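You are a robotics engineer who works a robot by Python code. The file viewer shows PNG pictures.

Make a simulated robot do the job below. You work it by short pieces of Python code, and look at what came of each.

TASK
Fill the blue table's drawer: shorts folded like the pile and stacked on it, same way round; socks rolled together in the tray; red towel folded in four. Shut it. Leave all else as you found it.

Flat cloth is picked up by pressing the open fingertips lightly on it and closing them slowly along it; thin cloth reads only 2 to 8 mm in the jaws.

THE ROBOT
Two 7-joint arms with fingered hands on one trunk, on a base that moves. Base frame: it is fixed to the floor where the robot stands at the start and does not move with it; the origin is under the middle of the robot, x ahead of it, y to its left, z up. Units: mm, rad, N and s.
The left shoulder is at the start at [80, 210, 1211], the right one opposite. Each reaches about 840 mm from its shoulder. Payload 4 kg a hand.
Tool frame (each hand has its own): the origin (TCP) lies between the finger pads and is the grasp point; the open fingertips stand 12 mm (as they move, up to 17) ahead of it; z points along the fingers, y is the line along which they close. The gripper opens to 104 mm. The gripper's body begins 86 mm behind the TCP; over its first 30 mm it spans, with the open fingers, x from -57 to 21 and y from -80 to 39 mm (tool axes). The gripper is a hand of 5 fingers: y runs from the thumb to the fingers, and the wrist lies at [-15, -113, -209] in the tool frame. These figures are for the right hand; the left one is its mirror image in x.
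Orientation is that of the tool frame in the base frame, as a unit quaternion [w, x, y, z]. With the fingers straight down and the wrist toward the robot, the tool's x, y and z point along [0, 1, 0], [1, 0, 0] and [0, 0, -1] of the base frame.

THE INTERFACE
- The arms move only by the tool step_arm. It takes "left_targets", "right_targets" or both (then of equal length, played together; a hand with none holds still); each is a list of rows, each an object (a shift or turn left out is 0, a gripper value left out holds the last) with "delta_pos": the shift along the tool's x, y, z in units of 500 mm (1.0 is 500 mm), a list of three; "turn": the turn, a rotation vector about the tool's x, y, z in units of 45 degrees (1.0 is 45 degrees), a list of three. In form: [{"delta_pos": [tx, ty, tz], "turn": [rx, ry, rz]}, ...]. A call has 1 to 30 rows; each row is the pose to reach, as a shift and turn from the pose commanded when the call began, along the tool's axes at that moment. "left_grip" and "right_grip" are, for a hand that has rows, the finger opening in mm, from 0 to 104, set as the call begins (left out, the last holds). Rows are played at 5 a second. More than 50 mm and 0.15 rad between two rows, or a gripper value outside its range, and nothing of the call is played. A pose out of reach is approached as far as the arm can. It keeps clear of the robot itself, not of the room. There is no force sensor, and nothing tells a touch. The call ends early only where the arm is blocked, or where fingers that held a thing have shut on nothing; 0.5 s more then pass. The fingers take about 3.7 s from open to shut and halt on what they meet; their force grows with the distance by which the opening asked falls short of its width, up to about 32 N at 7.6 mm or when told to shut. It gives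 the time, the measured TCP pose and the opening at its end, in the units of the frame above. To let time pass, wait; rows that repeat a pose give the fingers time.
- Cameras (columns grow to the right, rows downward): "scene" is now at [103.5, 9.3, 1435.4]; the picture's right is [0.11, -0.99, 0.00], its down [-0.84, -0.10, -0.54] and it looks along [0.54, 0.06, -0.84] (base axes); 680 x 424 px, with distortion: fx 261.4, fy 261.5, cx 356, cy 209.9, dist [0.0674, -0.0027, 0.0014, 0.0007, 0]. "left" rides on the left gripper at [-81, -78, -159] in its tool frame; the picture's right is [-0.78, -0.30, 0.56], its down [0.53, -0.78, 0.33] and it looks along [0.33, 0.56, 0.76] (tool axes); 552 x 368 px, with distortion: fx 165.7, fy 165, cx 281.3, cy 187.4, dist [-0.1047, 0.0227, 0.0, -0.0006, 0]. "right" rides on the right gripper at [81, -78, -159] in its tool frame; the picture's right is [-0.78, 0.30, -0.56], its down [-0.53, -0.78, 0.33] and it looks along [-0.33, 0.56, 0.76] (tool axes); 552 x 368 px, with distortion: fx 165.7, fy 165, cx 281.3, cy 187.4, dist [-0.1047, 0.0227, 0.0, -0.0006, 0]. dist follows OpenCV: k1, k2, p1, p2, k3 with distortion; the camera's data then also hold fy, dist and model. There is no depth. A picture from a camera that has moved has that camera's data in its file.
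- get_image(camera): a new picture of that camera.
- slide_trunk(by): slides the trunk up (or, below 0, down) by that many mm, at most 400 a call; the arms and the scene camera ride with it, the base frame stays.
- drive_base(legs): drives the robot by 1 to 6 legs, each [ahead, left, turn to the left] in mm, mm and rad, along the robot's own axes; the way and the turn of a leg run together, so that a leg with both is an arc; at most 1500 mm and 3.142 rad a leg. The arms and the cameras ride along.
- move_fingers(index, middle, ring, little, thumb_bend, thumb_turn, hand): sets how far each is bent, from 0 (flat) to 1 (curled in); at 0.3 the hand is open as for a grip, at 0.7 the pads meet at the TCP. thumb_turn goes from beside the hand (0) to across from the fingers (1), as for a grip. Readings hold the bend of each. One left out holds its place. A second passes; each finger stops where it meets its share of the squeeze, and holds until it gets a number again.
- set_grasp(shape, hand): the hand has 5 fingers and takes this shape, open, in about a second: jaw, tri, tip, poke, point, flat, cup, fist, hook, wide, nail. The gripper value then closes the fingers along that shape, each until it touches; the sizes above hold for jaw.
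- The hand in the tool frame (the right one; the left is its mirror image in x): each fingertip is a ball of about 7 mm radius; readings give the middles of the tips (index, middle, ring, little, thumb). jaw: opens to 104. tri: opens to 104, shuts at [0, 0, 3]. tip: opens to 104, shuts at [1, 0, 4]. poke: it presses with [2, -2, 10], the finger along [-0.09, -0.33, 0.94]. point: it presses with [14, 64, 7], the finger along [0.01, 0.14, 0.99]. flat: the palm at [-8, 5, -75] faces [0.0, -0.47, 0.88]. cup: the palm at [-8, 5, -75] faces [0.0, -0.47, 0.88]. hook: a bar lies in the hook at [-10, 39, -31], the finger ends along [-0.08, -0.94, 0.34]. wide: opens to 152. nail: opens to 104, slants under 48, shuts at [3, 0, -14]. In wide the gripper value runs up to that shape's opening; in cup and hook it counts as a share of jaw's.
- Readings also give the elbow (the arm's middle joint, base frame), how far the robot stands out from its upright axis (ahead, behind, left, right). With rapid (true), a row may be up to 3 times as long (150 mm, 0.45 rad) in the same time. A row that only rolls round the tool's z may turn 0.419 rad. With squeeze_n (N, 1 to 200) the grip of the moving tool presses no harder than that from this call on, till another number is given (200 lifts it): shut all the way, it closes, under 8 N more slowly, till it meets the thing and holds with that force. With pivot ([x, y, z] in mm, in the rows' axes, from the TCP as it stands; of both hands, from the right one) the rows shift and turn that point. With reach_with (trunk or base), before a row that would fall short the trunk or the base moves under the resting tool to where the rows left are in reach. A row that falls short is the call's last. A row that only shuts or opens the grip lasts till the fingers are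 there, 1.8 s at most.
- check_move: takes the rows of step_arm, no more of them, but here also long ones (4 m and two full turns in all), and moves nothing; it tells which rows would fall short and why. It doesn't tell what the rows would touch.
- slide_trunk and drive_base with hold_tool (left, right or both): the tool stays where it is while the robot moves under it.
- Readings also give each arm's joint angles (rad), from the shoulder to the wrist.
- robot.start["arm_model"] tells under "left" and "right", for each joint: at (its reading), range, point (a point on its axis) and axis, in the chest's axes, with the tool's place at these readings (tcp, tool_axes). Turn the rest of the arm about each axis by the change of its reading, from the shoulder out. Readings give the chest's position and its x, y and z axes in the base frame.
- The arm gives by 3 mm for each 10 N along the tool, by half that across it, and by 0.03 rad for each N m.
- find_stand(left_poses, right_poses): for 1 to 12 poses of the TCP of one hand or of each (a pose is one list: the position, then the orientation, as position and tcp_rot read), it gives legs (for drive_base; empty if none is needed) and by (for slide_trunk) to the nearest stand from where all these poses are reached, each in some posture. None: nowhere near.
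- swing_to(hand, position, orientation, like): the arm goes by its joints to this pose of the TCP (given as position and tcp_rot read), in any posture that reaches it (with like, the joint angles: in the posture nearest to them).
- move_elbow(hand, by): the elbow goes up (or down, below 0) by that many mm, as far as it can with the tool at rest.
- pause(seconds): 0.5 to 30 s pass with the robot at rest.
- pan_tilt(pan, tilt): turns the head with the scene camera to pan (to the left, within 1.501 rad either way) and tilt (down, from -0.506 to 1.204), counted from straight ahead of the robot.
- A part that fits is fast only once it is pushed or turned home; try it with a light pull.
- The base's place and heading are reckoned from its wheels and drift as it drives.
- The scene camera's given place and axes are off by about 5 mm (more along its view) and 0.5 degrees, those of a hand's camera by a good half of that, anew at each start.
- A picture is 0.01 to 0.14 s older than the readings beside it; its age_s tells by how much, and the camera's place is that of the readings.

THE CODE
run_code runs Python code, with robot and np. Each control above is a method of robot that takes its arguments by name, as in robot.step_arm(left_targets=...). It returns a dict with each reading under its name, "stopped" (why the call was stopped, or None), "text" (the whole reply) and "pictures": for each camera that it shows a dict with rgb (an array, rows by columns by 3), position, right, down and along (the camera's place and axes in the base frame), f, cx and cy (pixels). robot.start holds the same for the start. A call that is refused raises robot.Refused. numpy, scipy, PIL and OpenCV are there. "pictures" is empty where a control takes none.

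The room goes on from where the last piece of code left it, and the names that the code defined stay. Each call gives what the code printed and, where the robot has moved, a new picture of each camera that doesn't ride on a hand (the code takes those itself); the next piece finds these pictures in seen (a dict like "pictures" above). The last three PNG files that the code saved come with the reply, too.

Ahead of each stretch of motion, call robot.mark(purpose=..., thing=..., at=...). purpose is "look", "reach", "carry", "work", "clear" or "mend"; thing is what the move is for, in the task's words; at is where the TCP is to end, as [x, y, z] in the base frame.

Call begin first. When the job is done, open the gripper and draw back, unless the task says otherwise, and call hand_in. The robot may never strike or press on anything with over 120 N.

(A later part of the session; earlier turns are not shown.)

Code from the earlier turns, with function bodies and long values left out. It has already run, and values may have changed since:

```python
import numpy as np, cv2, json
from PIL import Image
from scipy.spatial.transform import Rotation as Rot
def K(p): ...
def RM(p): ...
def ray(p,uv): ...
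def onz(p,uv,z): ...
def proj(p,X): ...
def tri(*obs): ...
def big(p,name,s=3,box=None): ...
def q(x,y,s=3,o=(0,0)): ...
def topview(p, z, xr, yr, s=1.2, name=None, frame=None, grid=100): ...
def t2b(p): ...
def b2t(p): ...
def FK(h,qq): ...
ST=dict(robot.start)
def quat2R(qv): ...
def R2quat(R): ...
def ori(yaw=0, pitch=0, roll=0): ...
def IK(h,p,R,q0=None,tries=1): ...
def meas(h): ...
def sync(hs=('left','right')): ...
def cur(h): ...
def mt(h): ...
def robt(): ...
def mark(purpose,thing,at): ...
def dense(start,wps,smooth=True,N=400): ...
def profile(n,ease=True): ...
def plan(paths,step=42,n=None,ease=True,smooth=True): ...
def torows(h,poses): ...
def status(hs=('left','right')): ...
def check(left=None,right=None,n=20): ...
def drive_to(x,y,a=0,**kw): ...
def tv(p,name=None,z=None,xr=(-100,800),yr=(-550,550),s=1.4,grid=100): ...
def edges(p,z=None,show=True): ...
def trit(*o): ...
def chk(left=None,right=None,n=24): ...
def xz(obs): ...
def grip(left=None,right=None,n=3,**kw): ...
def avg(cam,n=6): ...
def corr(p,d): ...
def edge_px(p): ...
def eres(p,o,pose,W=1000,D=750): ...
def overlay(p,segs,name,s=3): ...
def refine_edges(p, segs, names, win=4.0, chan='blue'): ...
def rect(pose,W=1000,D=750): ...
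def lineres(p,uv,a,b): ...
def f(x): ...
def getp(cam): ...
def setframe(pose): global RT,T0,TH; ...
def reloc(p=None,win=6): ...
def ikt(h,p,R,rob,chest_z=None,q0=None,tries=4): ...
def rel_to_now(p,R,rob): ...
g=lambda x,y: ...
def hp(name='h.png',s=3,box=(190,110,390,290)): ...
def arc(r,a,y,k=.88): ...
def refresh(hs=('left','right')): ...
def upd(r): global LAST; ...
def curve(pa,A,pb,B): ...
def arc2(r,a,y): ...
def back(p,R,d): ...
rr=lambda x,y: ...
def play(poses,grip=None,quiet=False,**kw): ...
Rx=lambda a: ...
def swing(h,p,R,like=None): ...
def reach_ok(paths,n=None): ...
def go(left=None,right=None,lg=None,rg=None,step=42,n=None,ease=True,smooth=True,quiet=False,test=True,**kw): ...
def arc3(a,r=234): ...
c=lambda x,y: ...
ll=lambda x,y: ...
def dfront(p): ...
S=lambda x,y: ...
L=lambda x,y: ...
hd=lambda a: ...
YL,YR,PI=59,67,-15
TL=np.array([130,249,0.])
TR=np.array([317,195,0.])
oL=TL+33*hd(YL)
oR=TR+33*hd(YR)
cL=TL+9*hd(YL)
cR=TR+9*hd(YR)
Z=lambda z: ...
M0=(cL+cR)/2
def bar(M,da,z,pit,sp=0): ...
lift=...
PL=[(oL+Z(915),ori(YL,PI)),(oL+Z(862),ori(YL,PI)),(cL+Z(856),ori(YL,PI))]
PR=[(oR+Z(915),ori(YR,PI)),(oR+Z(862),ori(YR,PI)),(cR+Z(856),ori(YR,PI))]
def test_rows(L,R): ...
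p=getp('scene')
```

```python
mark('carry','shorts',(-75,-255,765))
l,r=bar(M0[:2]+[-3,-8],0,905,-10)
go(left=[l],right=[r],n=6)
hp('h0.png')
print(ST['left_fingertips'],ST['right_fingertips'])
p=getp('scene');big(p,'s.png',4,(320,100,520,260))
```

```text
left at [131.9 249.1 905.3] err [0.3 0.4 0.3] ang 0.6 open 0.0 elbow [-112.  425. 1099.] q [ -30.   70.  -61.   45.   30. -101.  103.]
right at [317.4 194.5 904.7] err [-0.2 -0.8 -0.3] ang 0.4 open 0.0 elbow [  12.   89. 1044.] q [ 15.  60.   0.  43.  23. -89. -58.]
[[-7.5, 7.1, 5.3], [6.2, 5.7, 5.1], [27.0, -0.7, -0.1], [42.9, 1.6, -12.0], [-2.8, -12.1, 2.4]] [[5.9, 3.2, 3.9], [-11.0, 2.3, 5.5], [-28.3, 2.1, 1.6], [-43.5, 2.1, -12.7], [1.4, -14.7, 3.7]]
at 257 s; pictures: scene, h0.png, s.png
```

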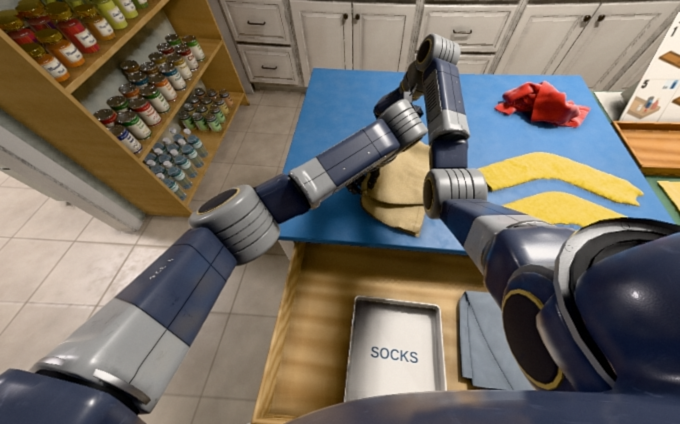

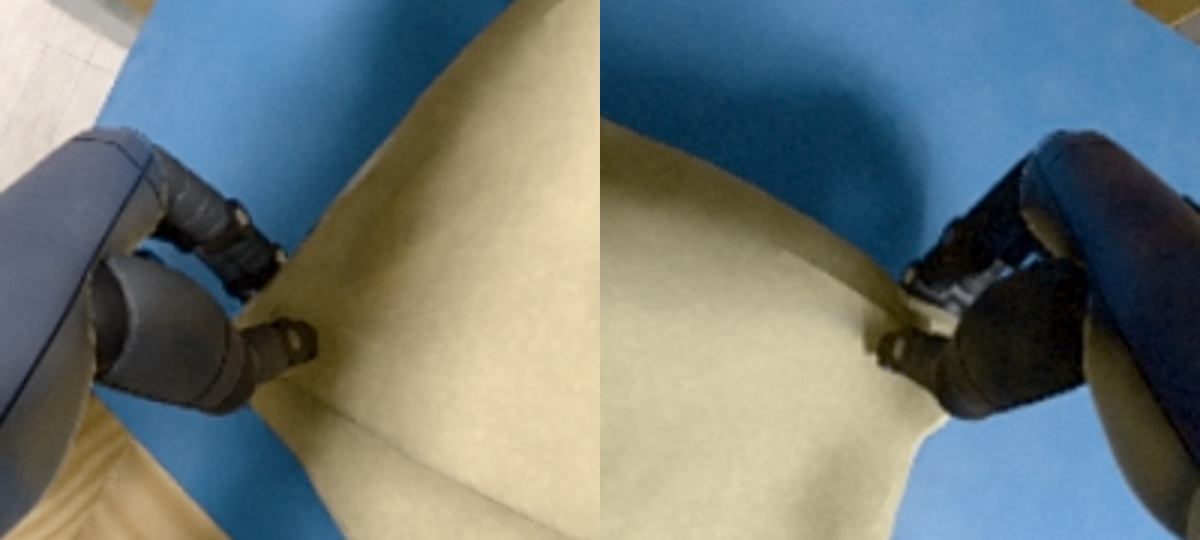

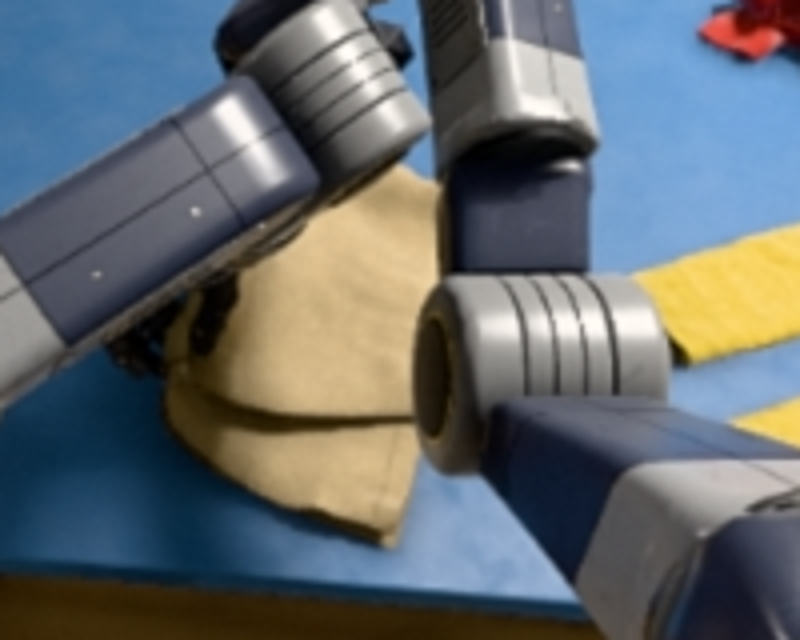

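```python
def gobar(specs,n,**k):
    # specs: list of (Mx,My,da,z,pit); both hands move as one rigid bar
    from scipy.interpolate import PchipInterpolator as PC
    A=np.array(specs,float); w=np.array([1,1,2.0,1,1.0])
    s=np.r_[0,np.cumsum(np.linalg.norm(np.diff(A,axis=0)*w,axis=1))]
    f=PC(s,A,axis=0); fr=profile(n,True)
    rows=[bar(v[:2],v[2],v[3],v[4]) for v in f(fr*s[-1])]
    P={'left':[l for l,r in rows],'right':[r for l,r in rows]}
    idx=np.unique(np.linspace(0,n-1,min(n,30)).round().astype(int))
    r=robot.check_move(**{h+'_targets':torows(h,[P[h][i] for i in idx]) for h in P})
    if 'every row is in reach' not in r['text']: raise RuntimeError(r['text'][:500])
    return play(P,**k)
gobar([(M0[0]-3,M0[1]-8,0,905,-10),(M0[0]-15,M0[1]-35,-3,990,0),(M0[0]-28,M0[1]-50,-12,1070,8)],n=12)
hp('h0.png')
print(ST['left_fingertips'],ST['right_fingertips'])
p=getp('scene');big(p,'s.png',2)
```

```text
left at [ 114.6  225.8 1070.5] err [0.3 0.4 0.5] ang 0.6 open 0.0 elbow [ -93.  410. 1196.] q [ -33.   89.  -74.   56.   34. -116.   99.]
right at [ 284.3  134.3 1070.1] err [-0.7 -0.3  0.1] ang 0.3 open 0.0 elbow [  15.   65. 1044.] q [  21.   61.   11.   74.   30. -108.  -45.]
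[[-7.3, 9.3, 5.7], [7.0, 4.9, 4.9], [27.0, -0.7, -0.1], [42.9, 1.6, -12.0], [-3.9, -11.0, 2.3]] [[5.9, 3.2, 3.9], [-11.0, 2.3, 5.5], [-28.3, 2.1, 1.6], [-43.5, 2.1, -12.7], [1.4, -14.7, 3.7]]
at 263 s; pictures: scene, h0.png, s.png
```

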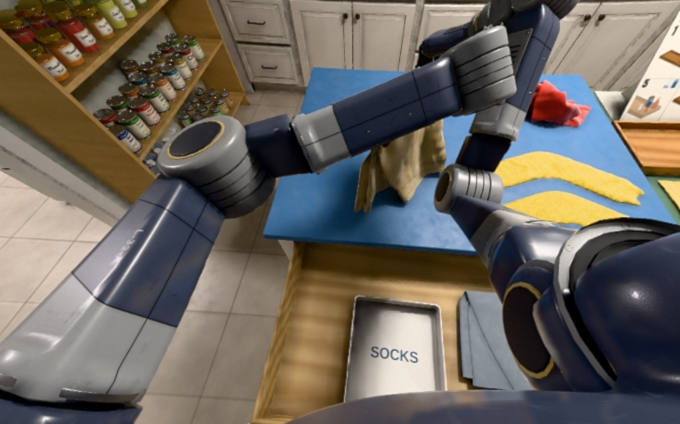

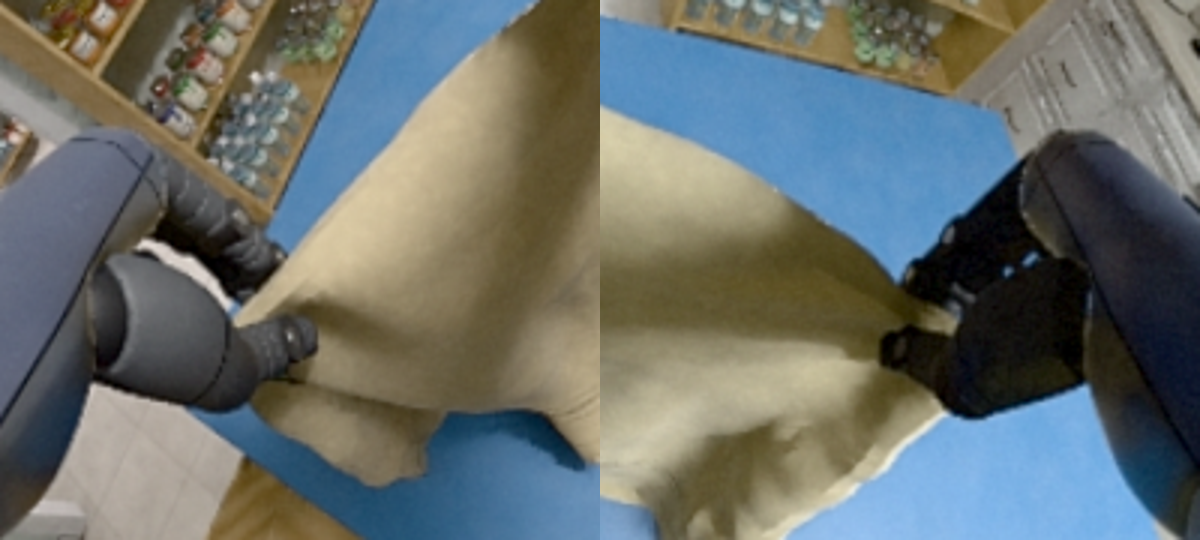

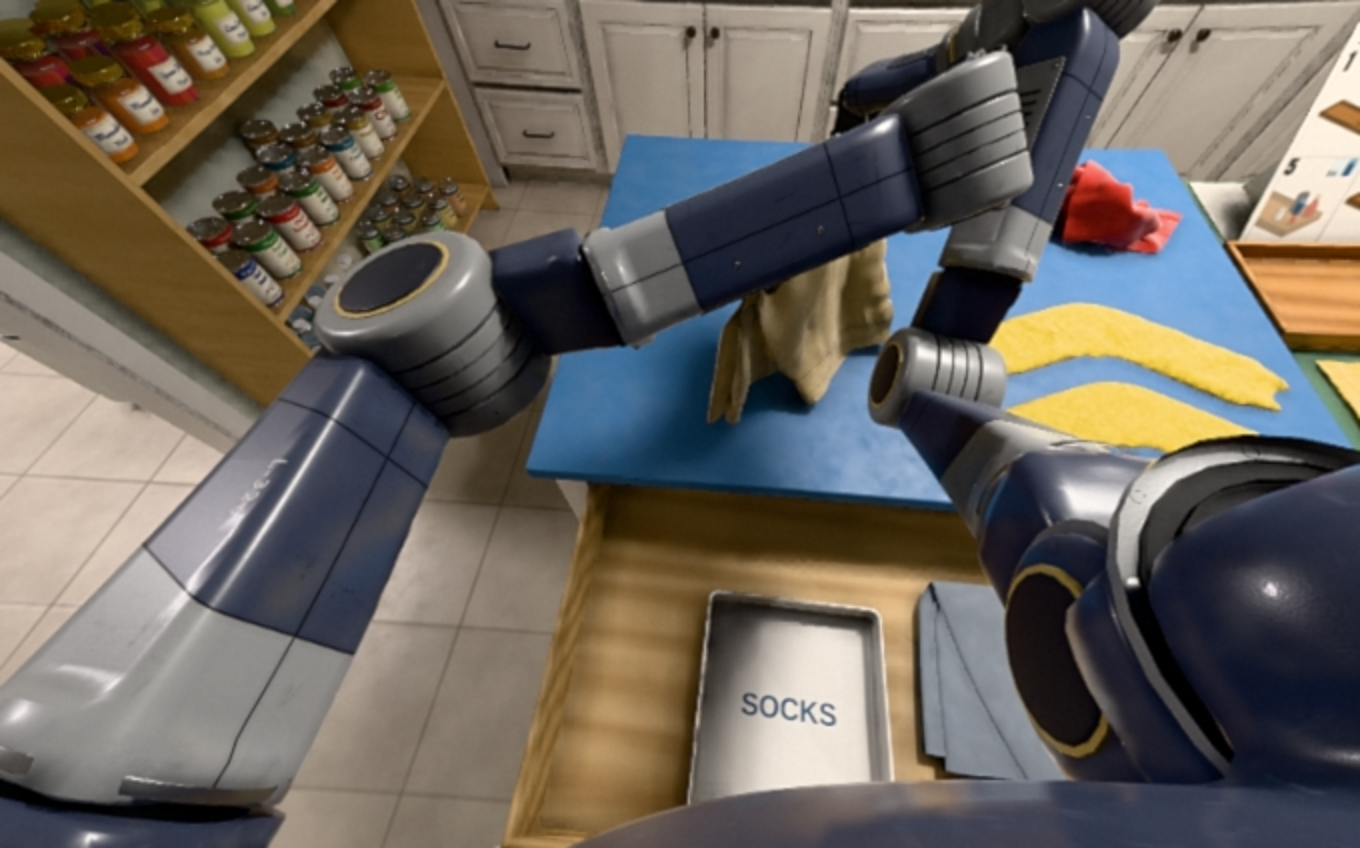

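```python
gobar([(M0[0]-28,M0[1]-50,-12,1070,8),(180,225,-30,1135,15),(130,350,-52.7,1150,18)],n=14)
r0=robt()
def legs_to(pts):
    r0=np.array(robt(),float);out=[]
    for x,y,a in pts:
        d=Rot.from_euler('z',-r0[2]).apply([x-r0[0],y-r0[1],0]);da=a-r0[2]
        d=Rot.from_euler('z',-da/2).apply(d);out.append([float(d[0]),float(d[1]),float(da)]);r0=np.array([x,y,a])
    return out
hp('h0.png')
print(ST['left_fingertips'],ST['right_fingertips'])
p=getp('scene');big(p,'s.png',2)
```

```text
left at [  93.8  441.1 1149.1] err [-1.1  0.9 -0.9] ang 0.8 open 0.0 elbow [-197.  680. 1185.] q [ 25.  86. -64. 107.  45. -89.  56.]
right at [ 165.4  260.2 1149.2] err [ 0.3  0.4 -0.8] ang 0.3 open 0.0 elbow [ -29.  157. 1018.] q [  -4.   54.   -6.  114.  -10. -114.    8.]
[[-6.0, 8.8, 5.5], [7.0, 4.9, 4.9], [27.0, -0.7, -0.1], [42.9, 1.6, -12.0], [-6.2, -9.8, 3.1]] [[5.9, 3.2, 3.9], [-10.5, 1.1, 3.8], [-28.2, -1.4, -0.8], [-43.5, 2.1, -12.7], [-0.7, -14.9, 3.2]]
at 270 s; pictures: scene, h0.png, s.png
```

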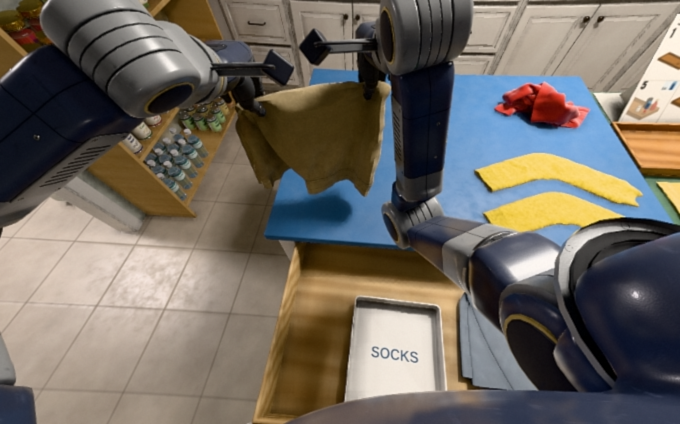

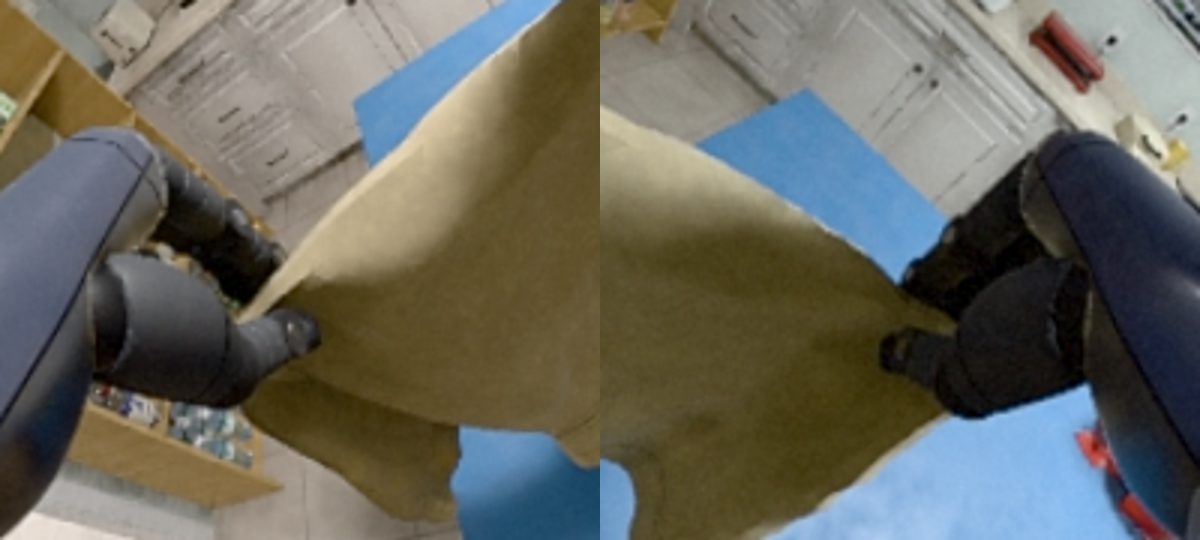

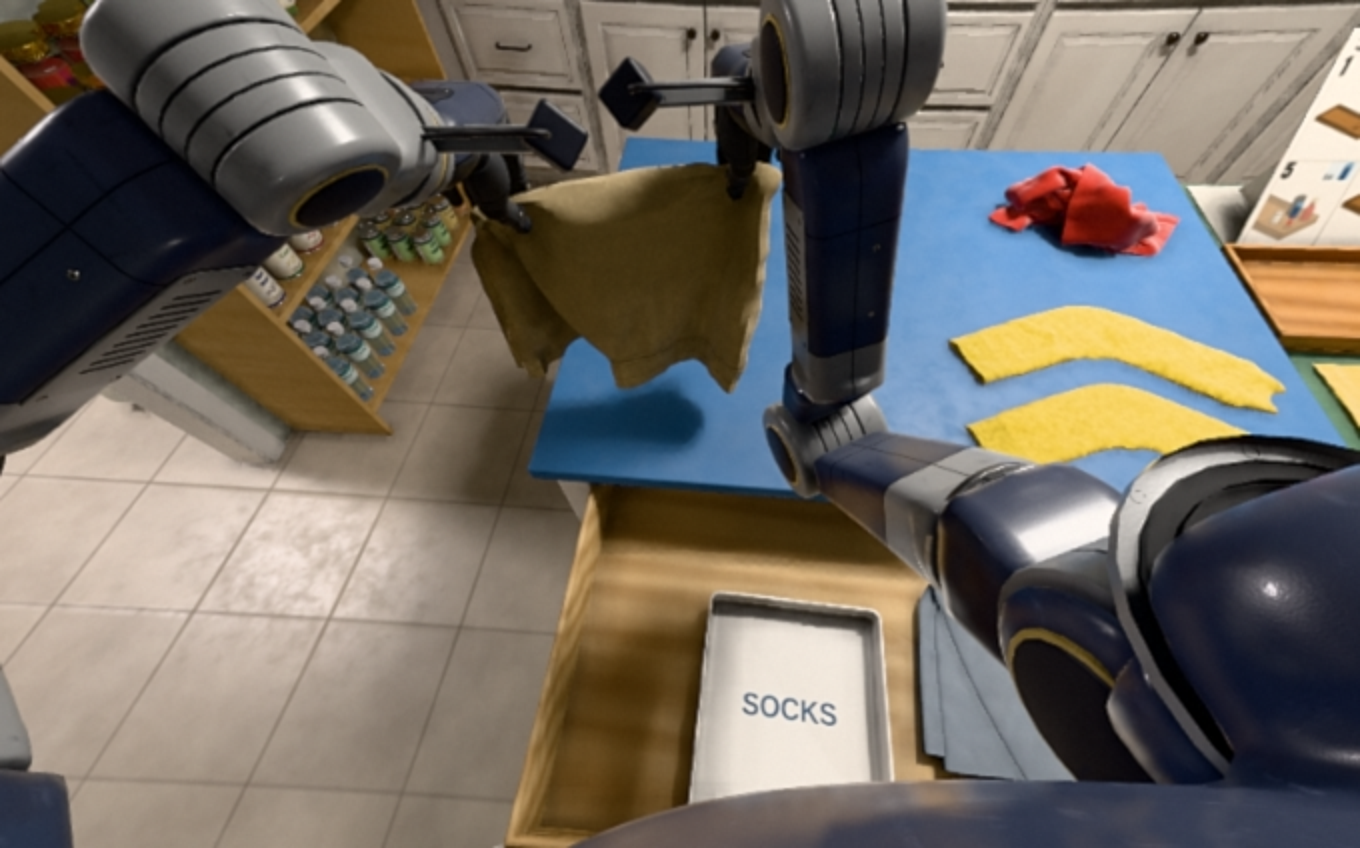

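```python
r=upd(robot.drive_base(legs=legs_to([(-480,170,np.radians(15)),(-745,-100,0)])));sync();print(r['stopped'],robt())
r=upd(robot.pan_tilt(pan=-0.05,tilt=1.0))
p=getp('scene');big(p,'s.png',2)
hp('h0.png')
print(ST['left_fingertips'],ST['right_fingertips']);status()
```

```text
None [-756.8 -107.3   -0. ]
[[-5.7, 10.0, 5.4], [7.0, 4.9, 4.9], [27.0, -0.7, -0.1], [42.9, 1.6, -12.0], [-7.2, -9.1, 3.1]] [[5.9, 3.2, 3.9], [-10.5, 1.1, 3.8], [-28.2, -2.5, -0.9], [-43.5, 2.1, -12.7], [-0.7, -14.9, 3.2]]
left at [-227.7  -87.2 1149.6] err [ 0.8  0.6 -0.4] ang 0.1 open 0.0 elbow [-410.  242. 1184.] q [ 25.  86. -64. 107.  45. -88.  56.]
right at [-228.8 -281.5 1149.5] err [ 0.7  0.6 -0.7] ang 0.2 open 0.0 elbow [-447. -305. 1019.] q [  -4.   54.   -6.  114.  -10. -114.    8.]
at 276 s; pictures: scene, s.png, h0.png
```

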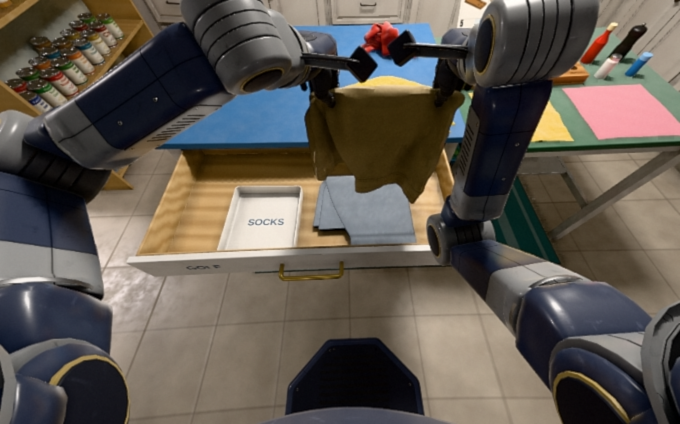

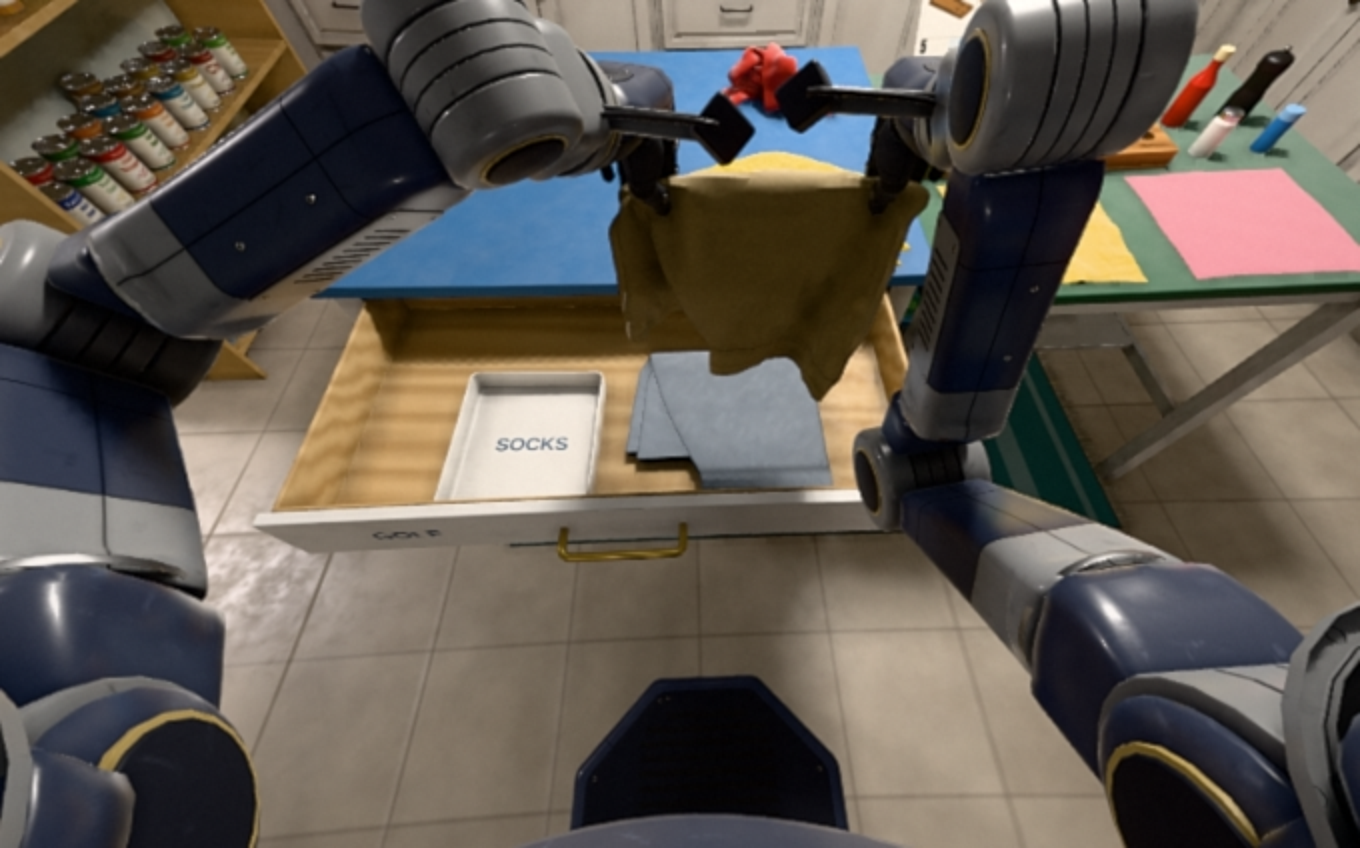

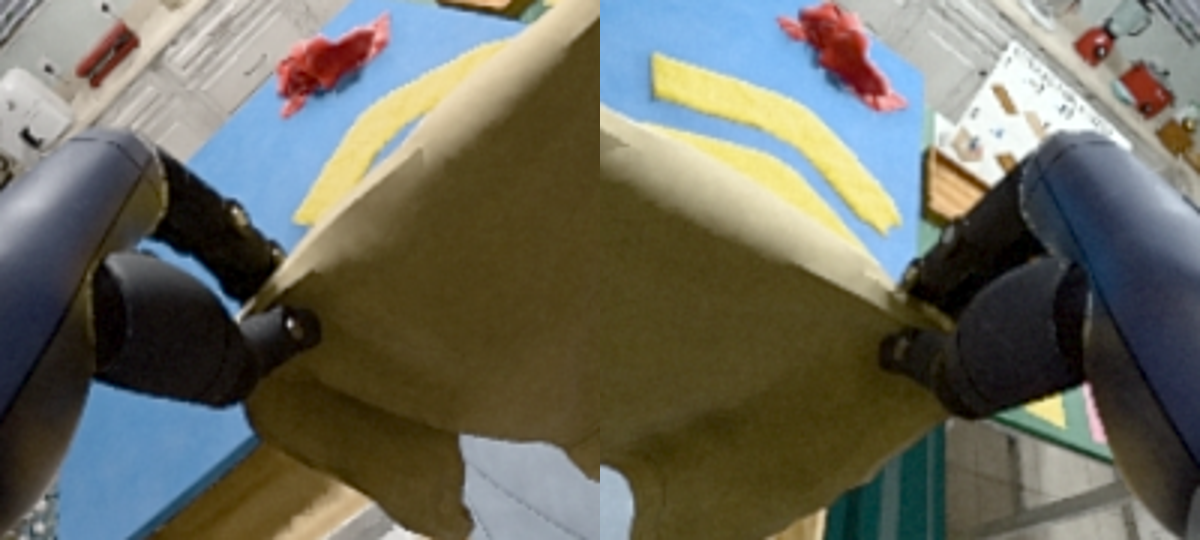

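```python
p=avg('scene',4)
reloc(p,win=10);sync();status()
tv(p,'t.png',z=748,xr=(-450,100),yr=(-480,200),s=1.8,grid=50)
big(p,'s.png',5,(290,70,480,260))
pl=avg('left',3);pr=avg('right',3)
def gam(p,box,s):
    im=Image.fromarray(p['rgb']).crop(box).point(lambda v:int(255*(v/255)**.7));return np.array(im.resize((im.width*s,im.height*s),Image.BICUBIC))
Image.fromarray(np.hstack([gam(pl,(250,60,500,350),3),gam(pr,(70,60,320,350),3)])).save('h.png')
```

```text
reloc [-3.6836, -10.397, -0.0066] {'front': 37, 'right': 27, 'back': 38} res 0.05
robot [-752.535, -101.95, -0.0]
left at [-223.5  -78.3 1149.6] err [0. 0. 0.] ang 0.0 open 0.0 elbow [-408.  250. 1184.] q [ 25.  86. -64. 107.  45. -88.  56.]
right at [-223.3 -272.6 1149.5] err [0. 0. 0.] ang 0.0 open 0.0 elbow [-441. -298. 1019.] q [  -4.   54.   -6.  114.  -10. -114.    8.]
at 278 s; pictures: t.png, s.png, h.png
```

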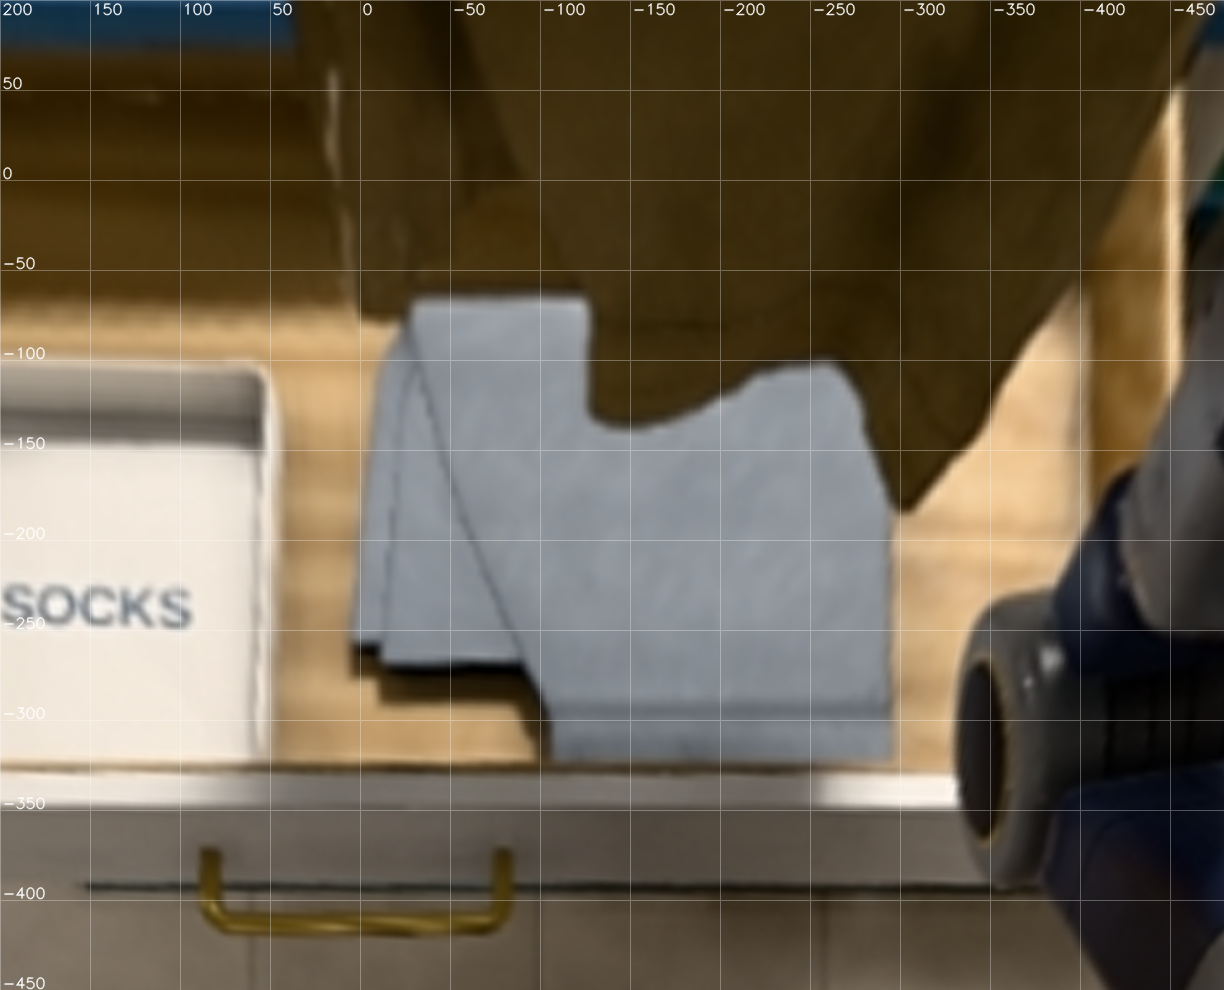

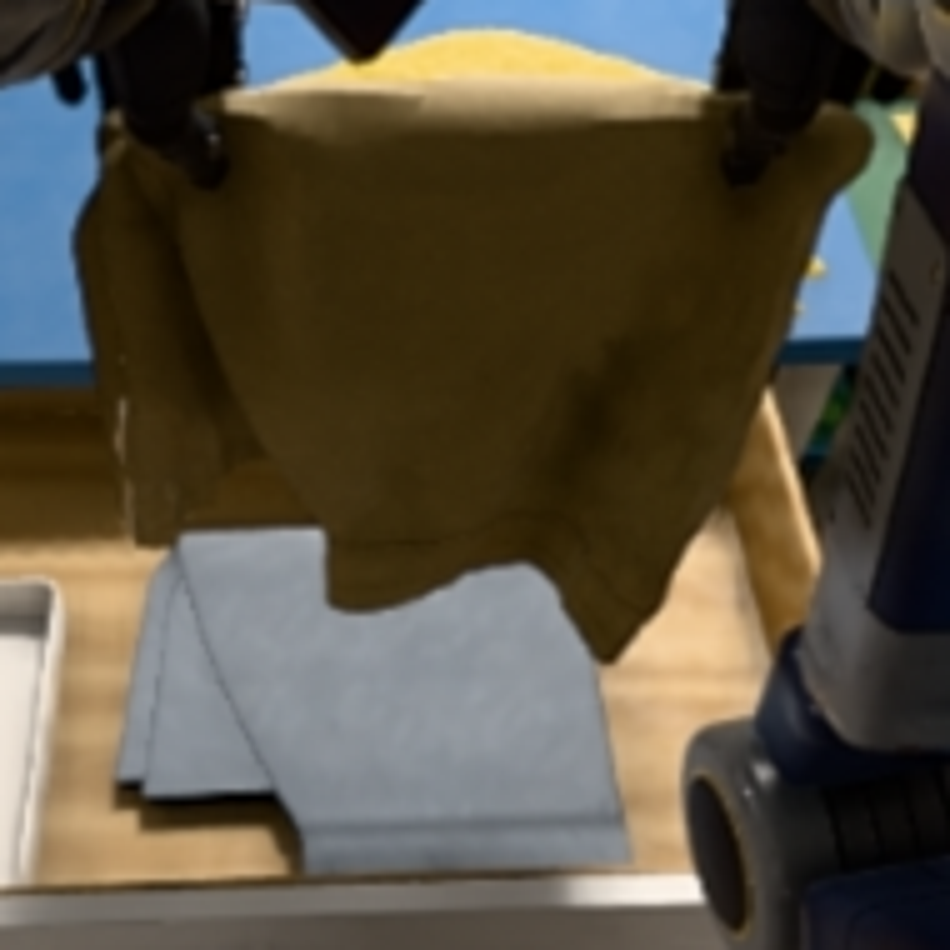

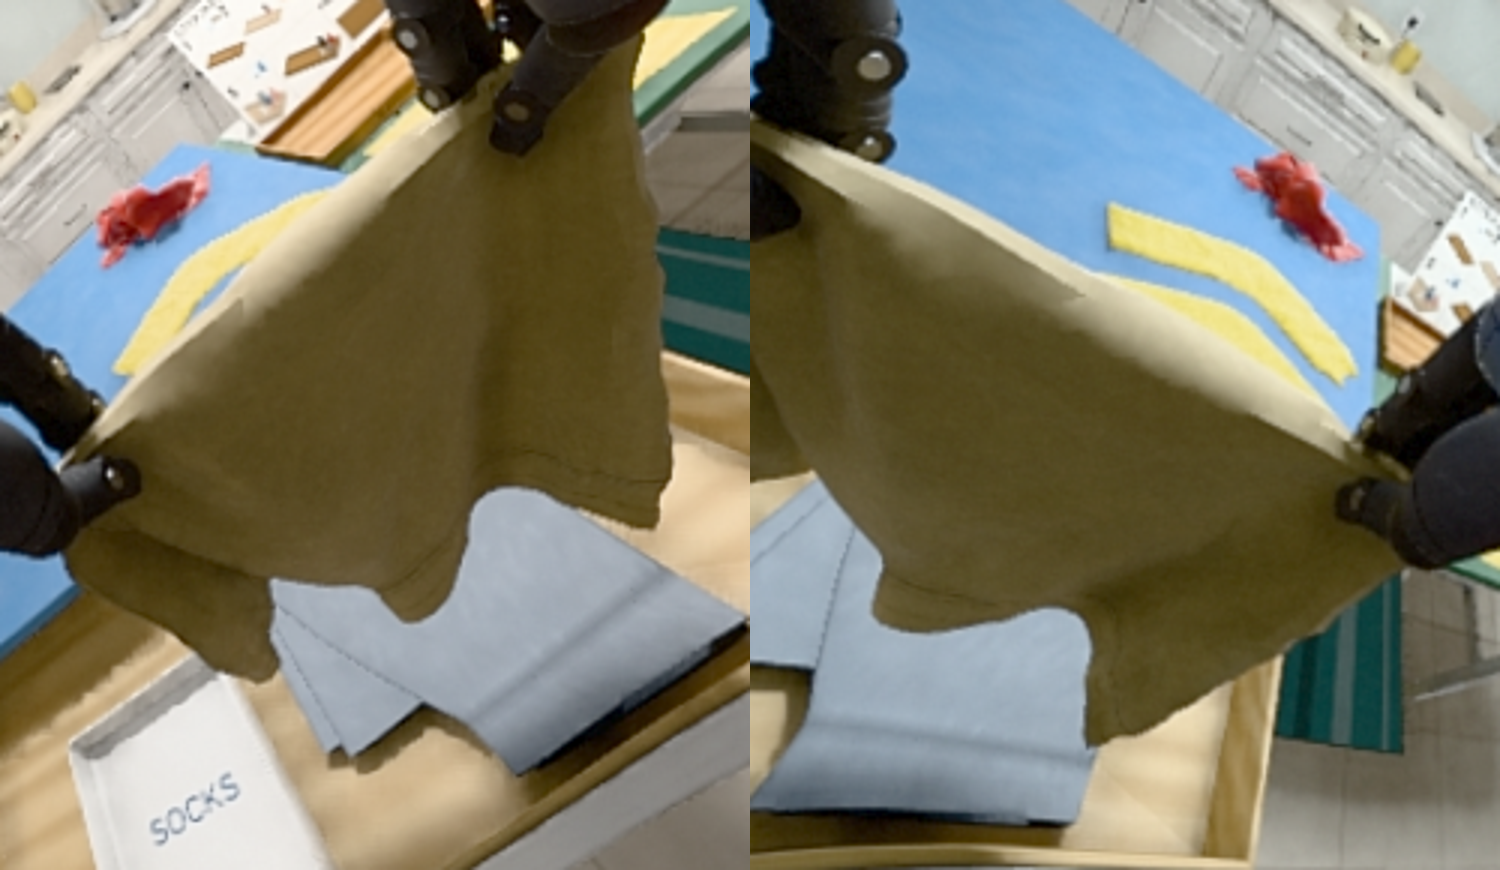

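```python
S=lambda x,y:(p,q(x,y,5,(290,70))); L=lambda x,y:(pl,q(x,y,3,(250,60))); Rr=lambda x,y:(pr,q(x-750,y,3,(70,60)))
print('waist R',trit(S(607,660),L(655,527),Rr(1090,743)))
print('waist L',trit(S(330,605),Rr(875,618)))
print('wave',trit(S(530,565),L(505,487),Rr(1060,607)))
print('hem L',trit(S(135,547),L(270,682)))
print('spine R',trit(S(870,135),L(640,45)))
print('spine L',b2t(onz(*S(105,135),1150)))
print('pile waist R',trit(L(746,622),Rr(1077,822)),'pile waist L',b2t(onz(*L(517,773),750)))
print('pile hem',trit(S(118,780),L(325,752)),trit(S(145,797),L(350,757)), 'back L',trit(S(180,535),L(272,580)))
```

```text
waist R (array([-302.3, -250.9,  929.3]), [1.4, 1.7, 3.0])
waist L (array([-264.8, -124.9,  927.4]), [1.0, 1.0])
wave (array([-242.3, -217.4,  932.9]), [7.1, 6.7, 12.7])
hem L (array([-248.9,  -36.9,  954.3]), [4.4, 4.4])
spine R (array([-251. , -304.5, 1156.1]), [4.9, 4.9])
spine L [-221.2  -46.3 1150. ]
pile waist R (array([-334.3, -297.7,  736.1]), [0.2, 0.2]) pile waist L [-331.9 -110.9  750. ]
pile hem (array([-247.6,    6.1,  731.6]), [0.1, 0.1]) (array([-262.4,  -11.5,  735.9]), [0.2, 0.2]) back L (array([-131.9,  -49.3,  821.2]), [11.3, 11.3])
at 278 s; pictures: none, as the robot has not moved
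```

```python
l0,r0_=cur('left'),cur('right'); Mn=(l0[0]+r0_[0])/2
print(Mn, bar(Mn[:2],-74.0,1150,18))
DA=-74.0
gobar([(Mn[0],Mn[1],DA,1149.5,18),(-270,-166,DA,1085,15),(-283,-164,DA,1030,12),(-280,-164,DA,972,9)],n=12)
p=getp('scene');big(p,'s.png',5,(290,110,480,300))
pl=avg('left',2);pr=avg('right',2)
Image.fromarray(np.hstack([gam(pl,(250,60,500,350),3),gam(pr,(70,60,320,350),3)])).save('h.png')
print(ST['left_fingertips'],ST['right_fingertips'])
```

```text
[-223.4 -175.4 1149.5] ((array([-223.4,  -78.7, 1150. ]), array([[ 0.3,  0.9,  0.3],
       [ 1. , -0.2, -0.1],
       [ 0. ,  0.3, -1. ]])), (array([-223.5, -272.1, 1150. ]), array([[ 0.1,  0.9,  0.3],
       [ 1. , -0.1, -0. ],
       [ 0. ,  0.3, -1. ]])))
left at [-280.1  -67.   972. ] err [-0.2  0.3  0. ] ang 0.1 open 0.0 elbow [-452.  275. 1093.] q [ 33.  67. -88. 116.  28. -81.  64.]
right at [-279.7 -260.8  972.3] err [ 0.3 -0.1  0.3] ang 0.4 open 0.0 elbow [-601. -310.  920.] q [ -5.  17.  -9. 123. -13. -95.  15.]
[[-5.7, 10.0, 5.4], [7.0, 4.9, 4.9], [27.0, -0.7, -0.1], [42.9, 1.6, -12.0], [-7.2, -9.1, 3.1]] [[5.9, 3.2, 3.9], [-10.5, 1.1, 3.8], [-27.1, -1.8, -0.8], [-43.5, 2.1, -12.7], [-0.7, -14.9, 3.2]]
at 281 s; pictures: scene, s.png, h.png
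```

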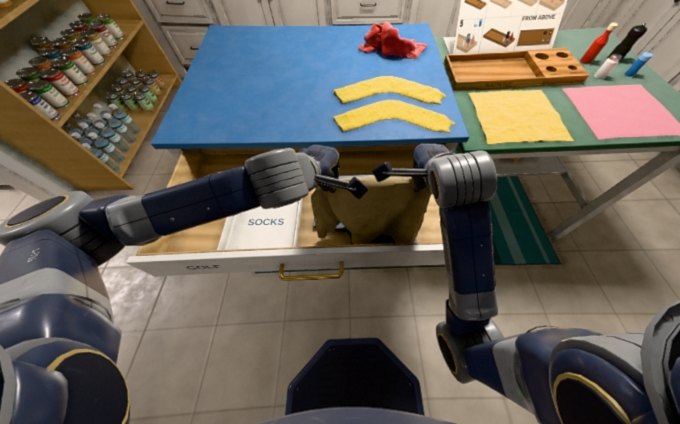

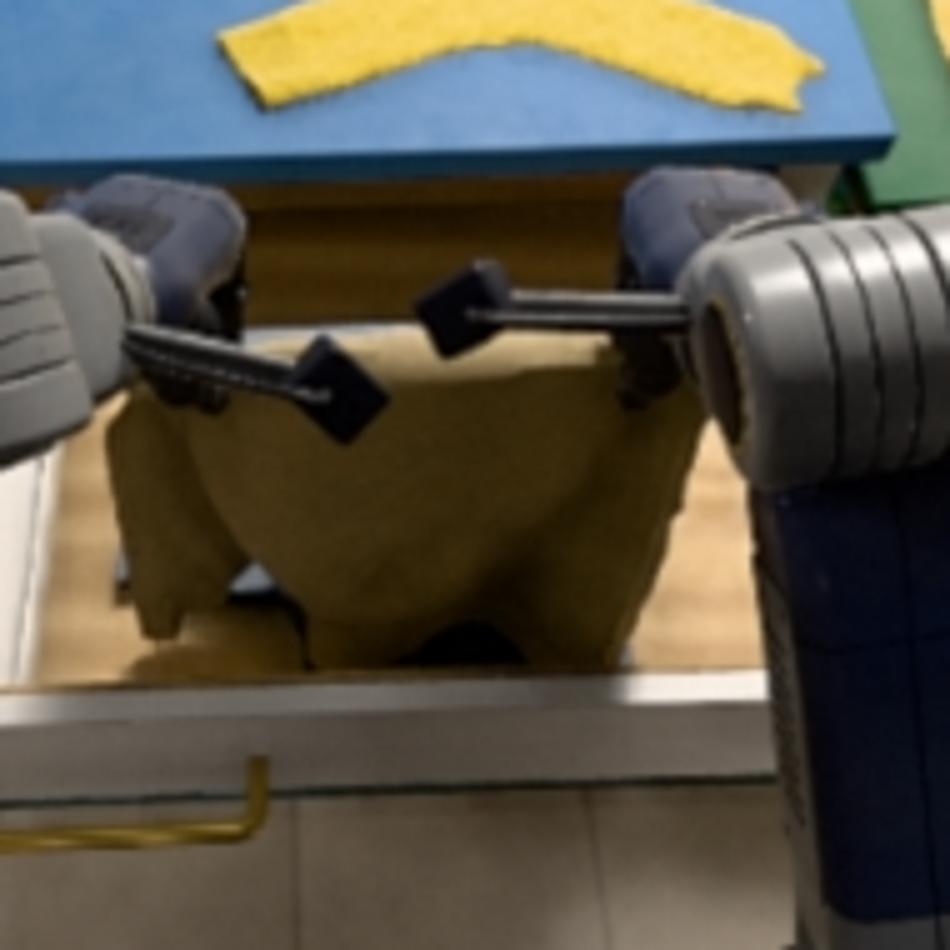

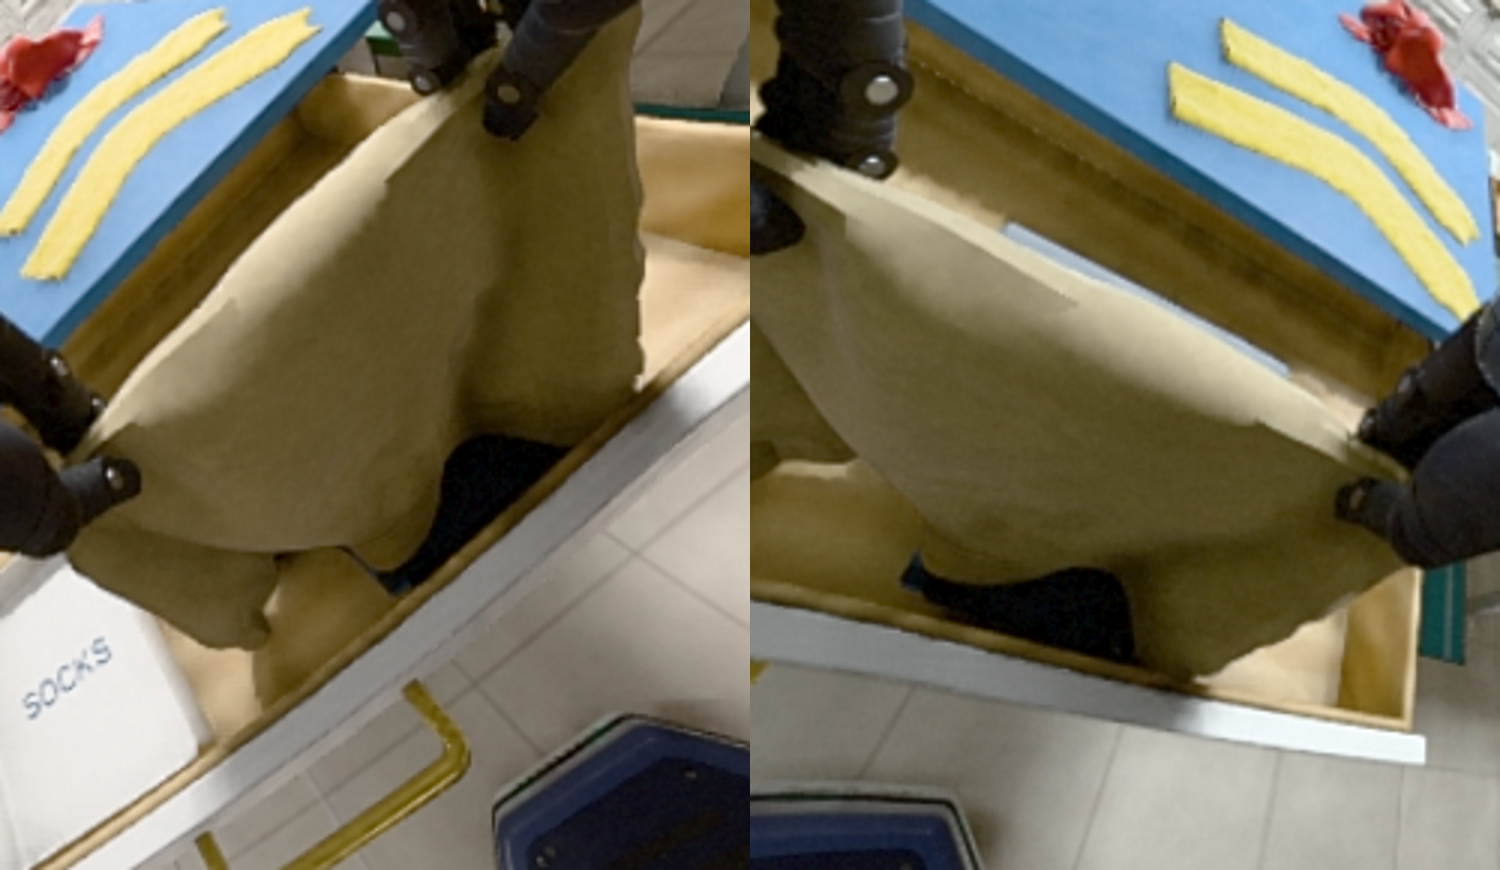

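```python
gobar([(-280,-164,DA,972,9),(-262,-164,DA,942,7),(-205,-164,DA,882,2),(-140,-164,DA,822,-4)],n=12)
p=getp('scene');big(p,'s.png',5,(290,110,480,300))
pl=avg('left',2);pr=avg('right',2)
Image.fromarray(np.hstack([gam(pl,(250,60,550,360),3),gam(pr,(10,60,310,360),3)])).save('h.png')
tv(p,'t.png',z=755,xr=(-400,50),yr=(-420,100),s=2,grid=50)
```

```text
left at [-139.9  -67.9  823. ] err [ 0.1 -0.6  1. ] ang 0.3 open 0.0 elbow [-420.  206. 1079.] q [ 17.  64. -87.  64.  43. -54.  42.]
right at [-139.4 -260.6  822.8] err [0.7 0.1 0.8] ang 0.2 open 0.0 elbow [-526. -307.  949.] q [ -3.  33.  -6.  72.  -6. -72.  16.]
at 285 s; pictures: scene, s.png, h.png, t.png
```

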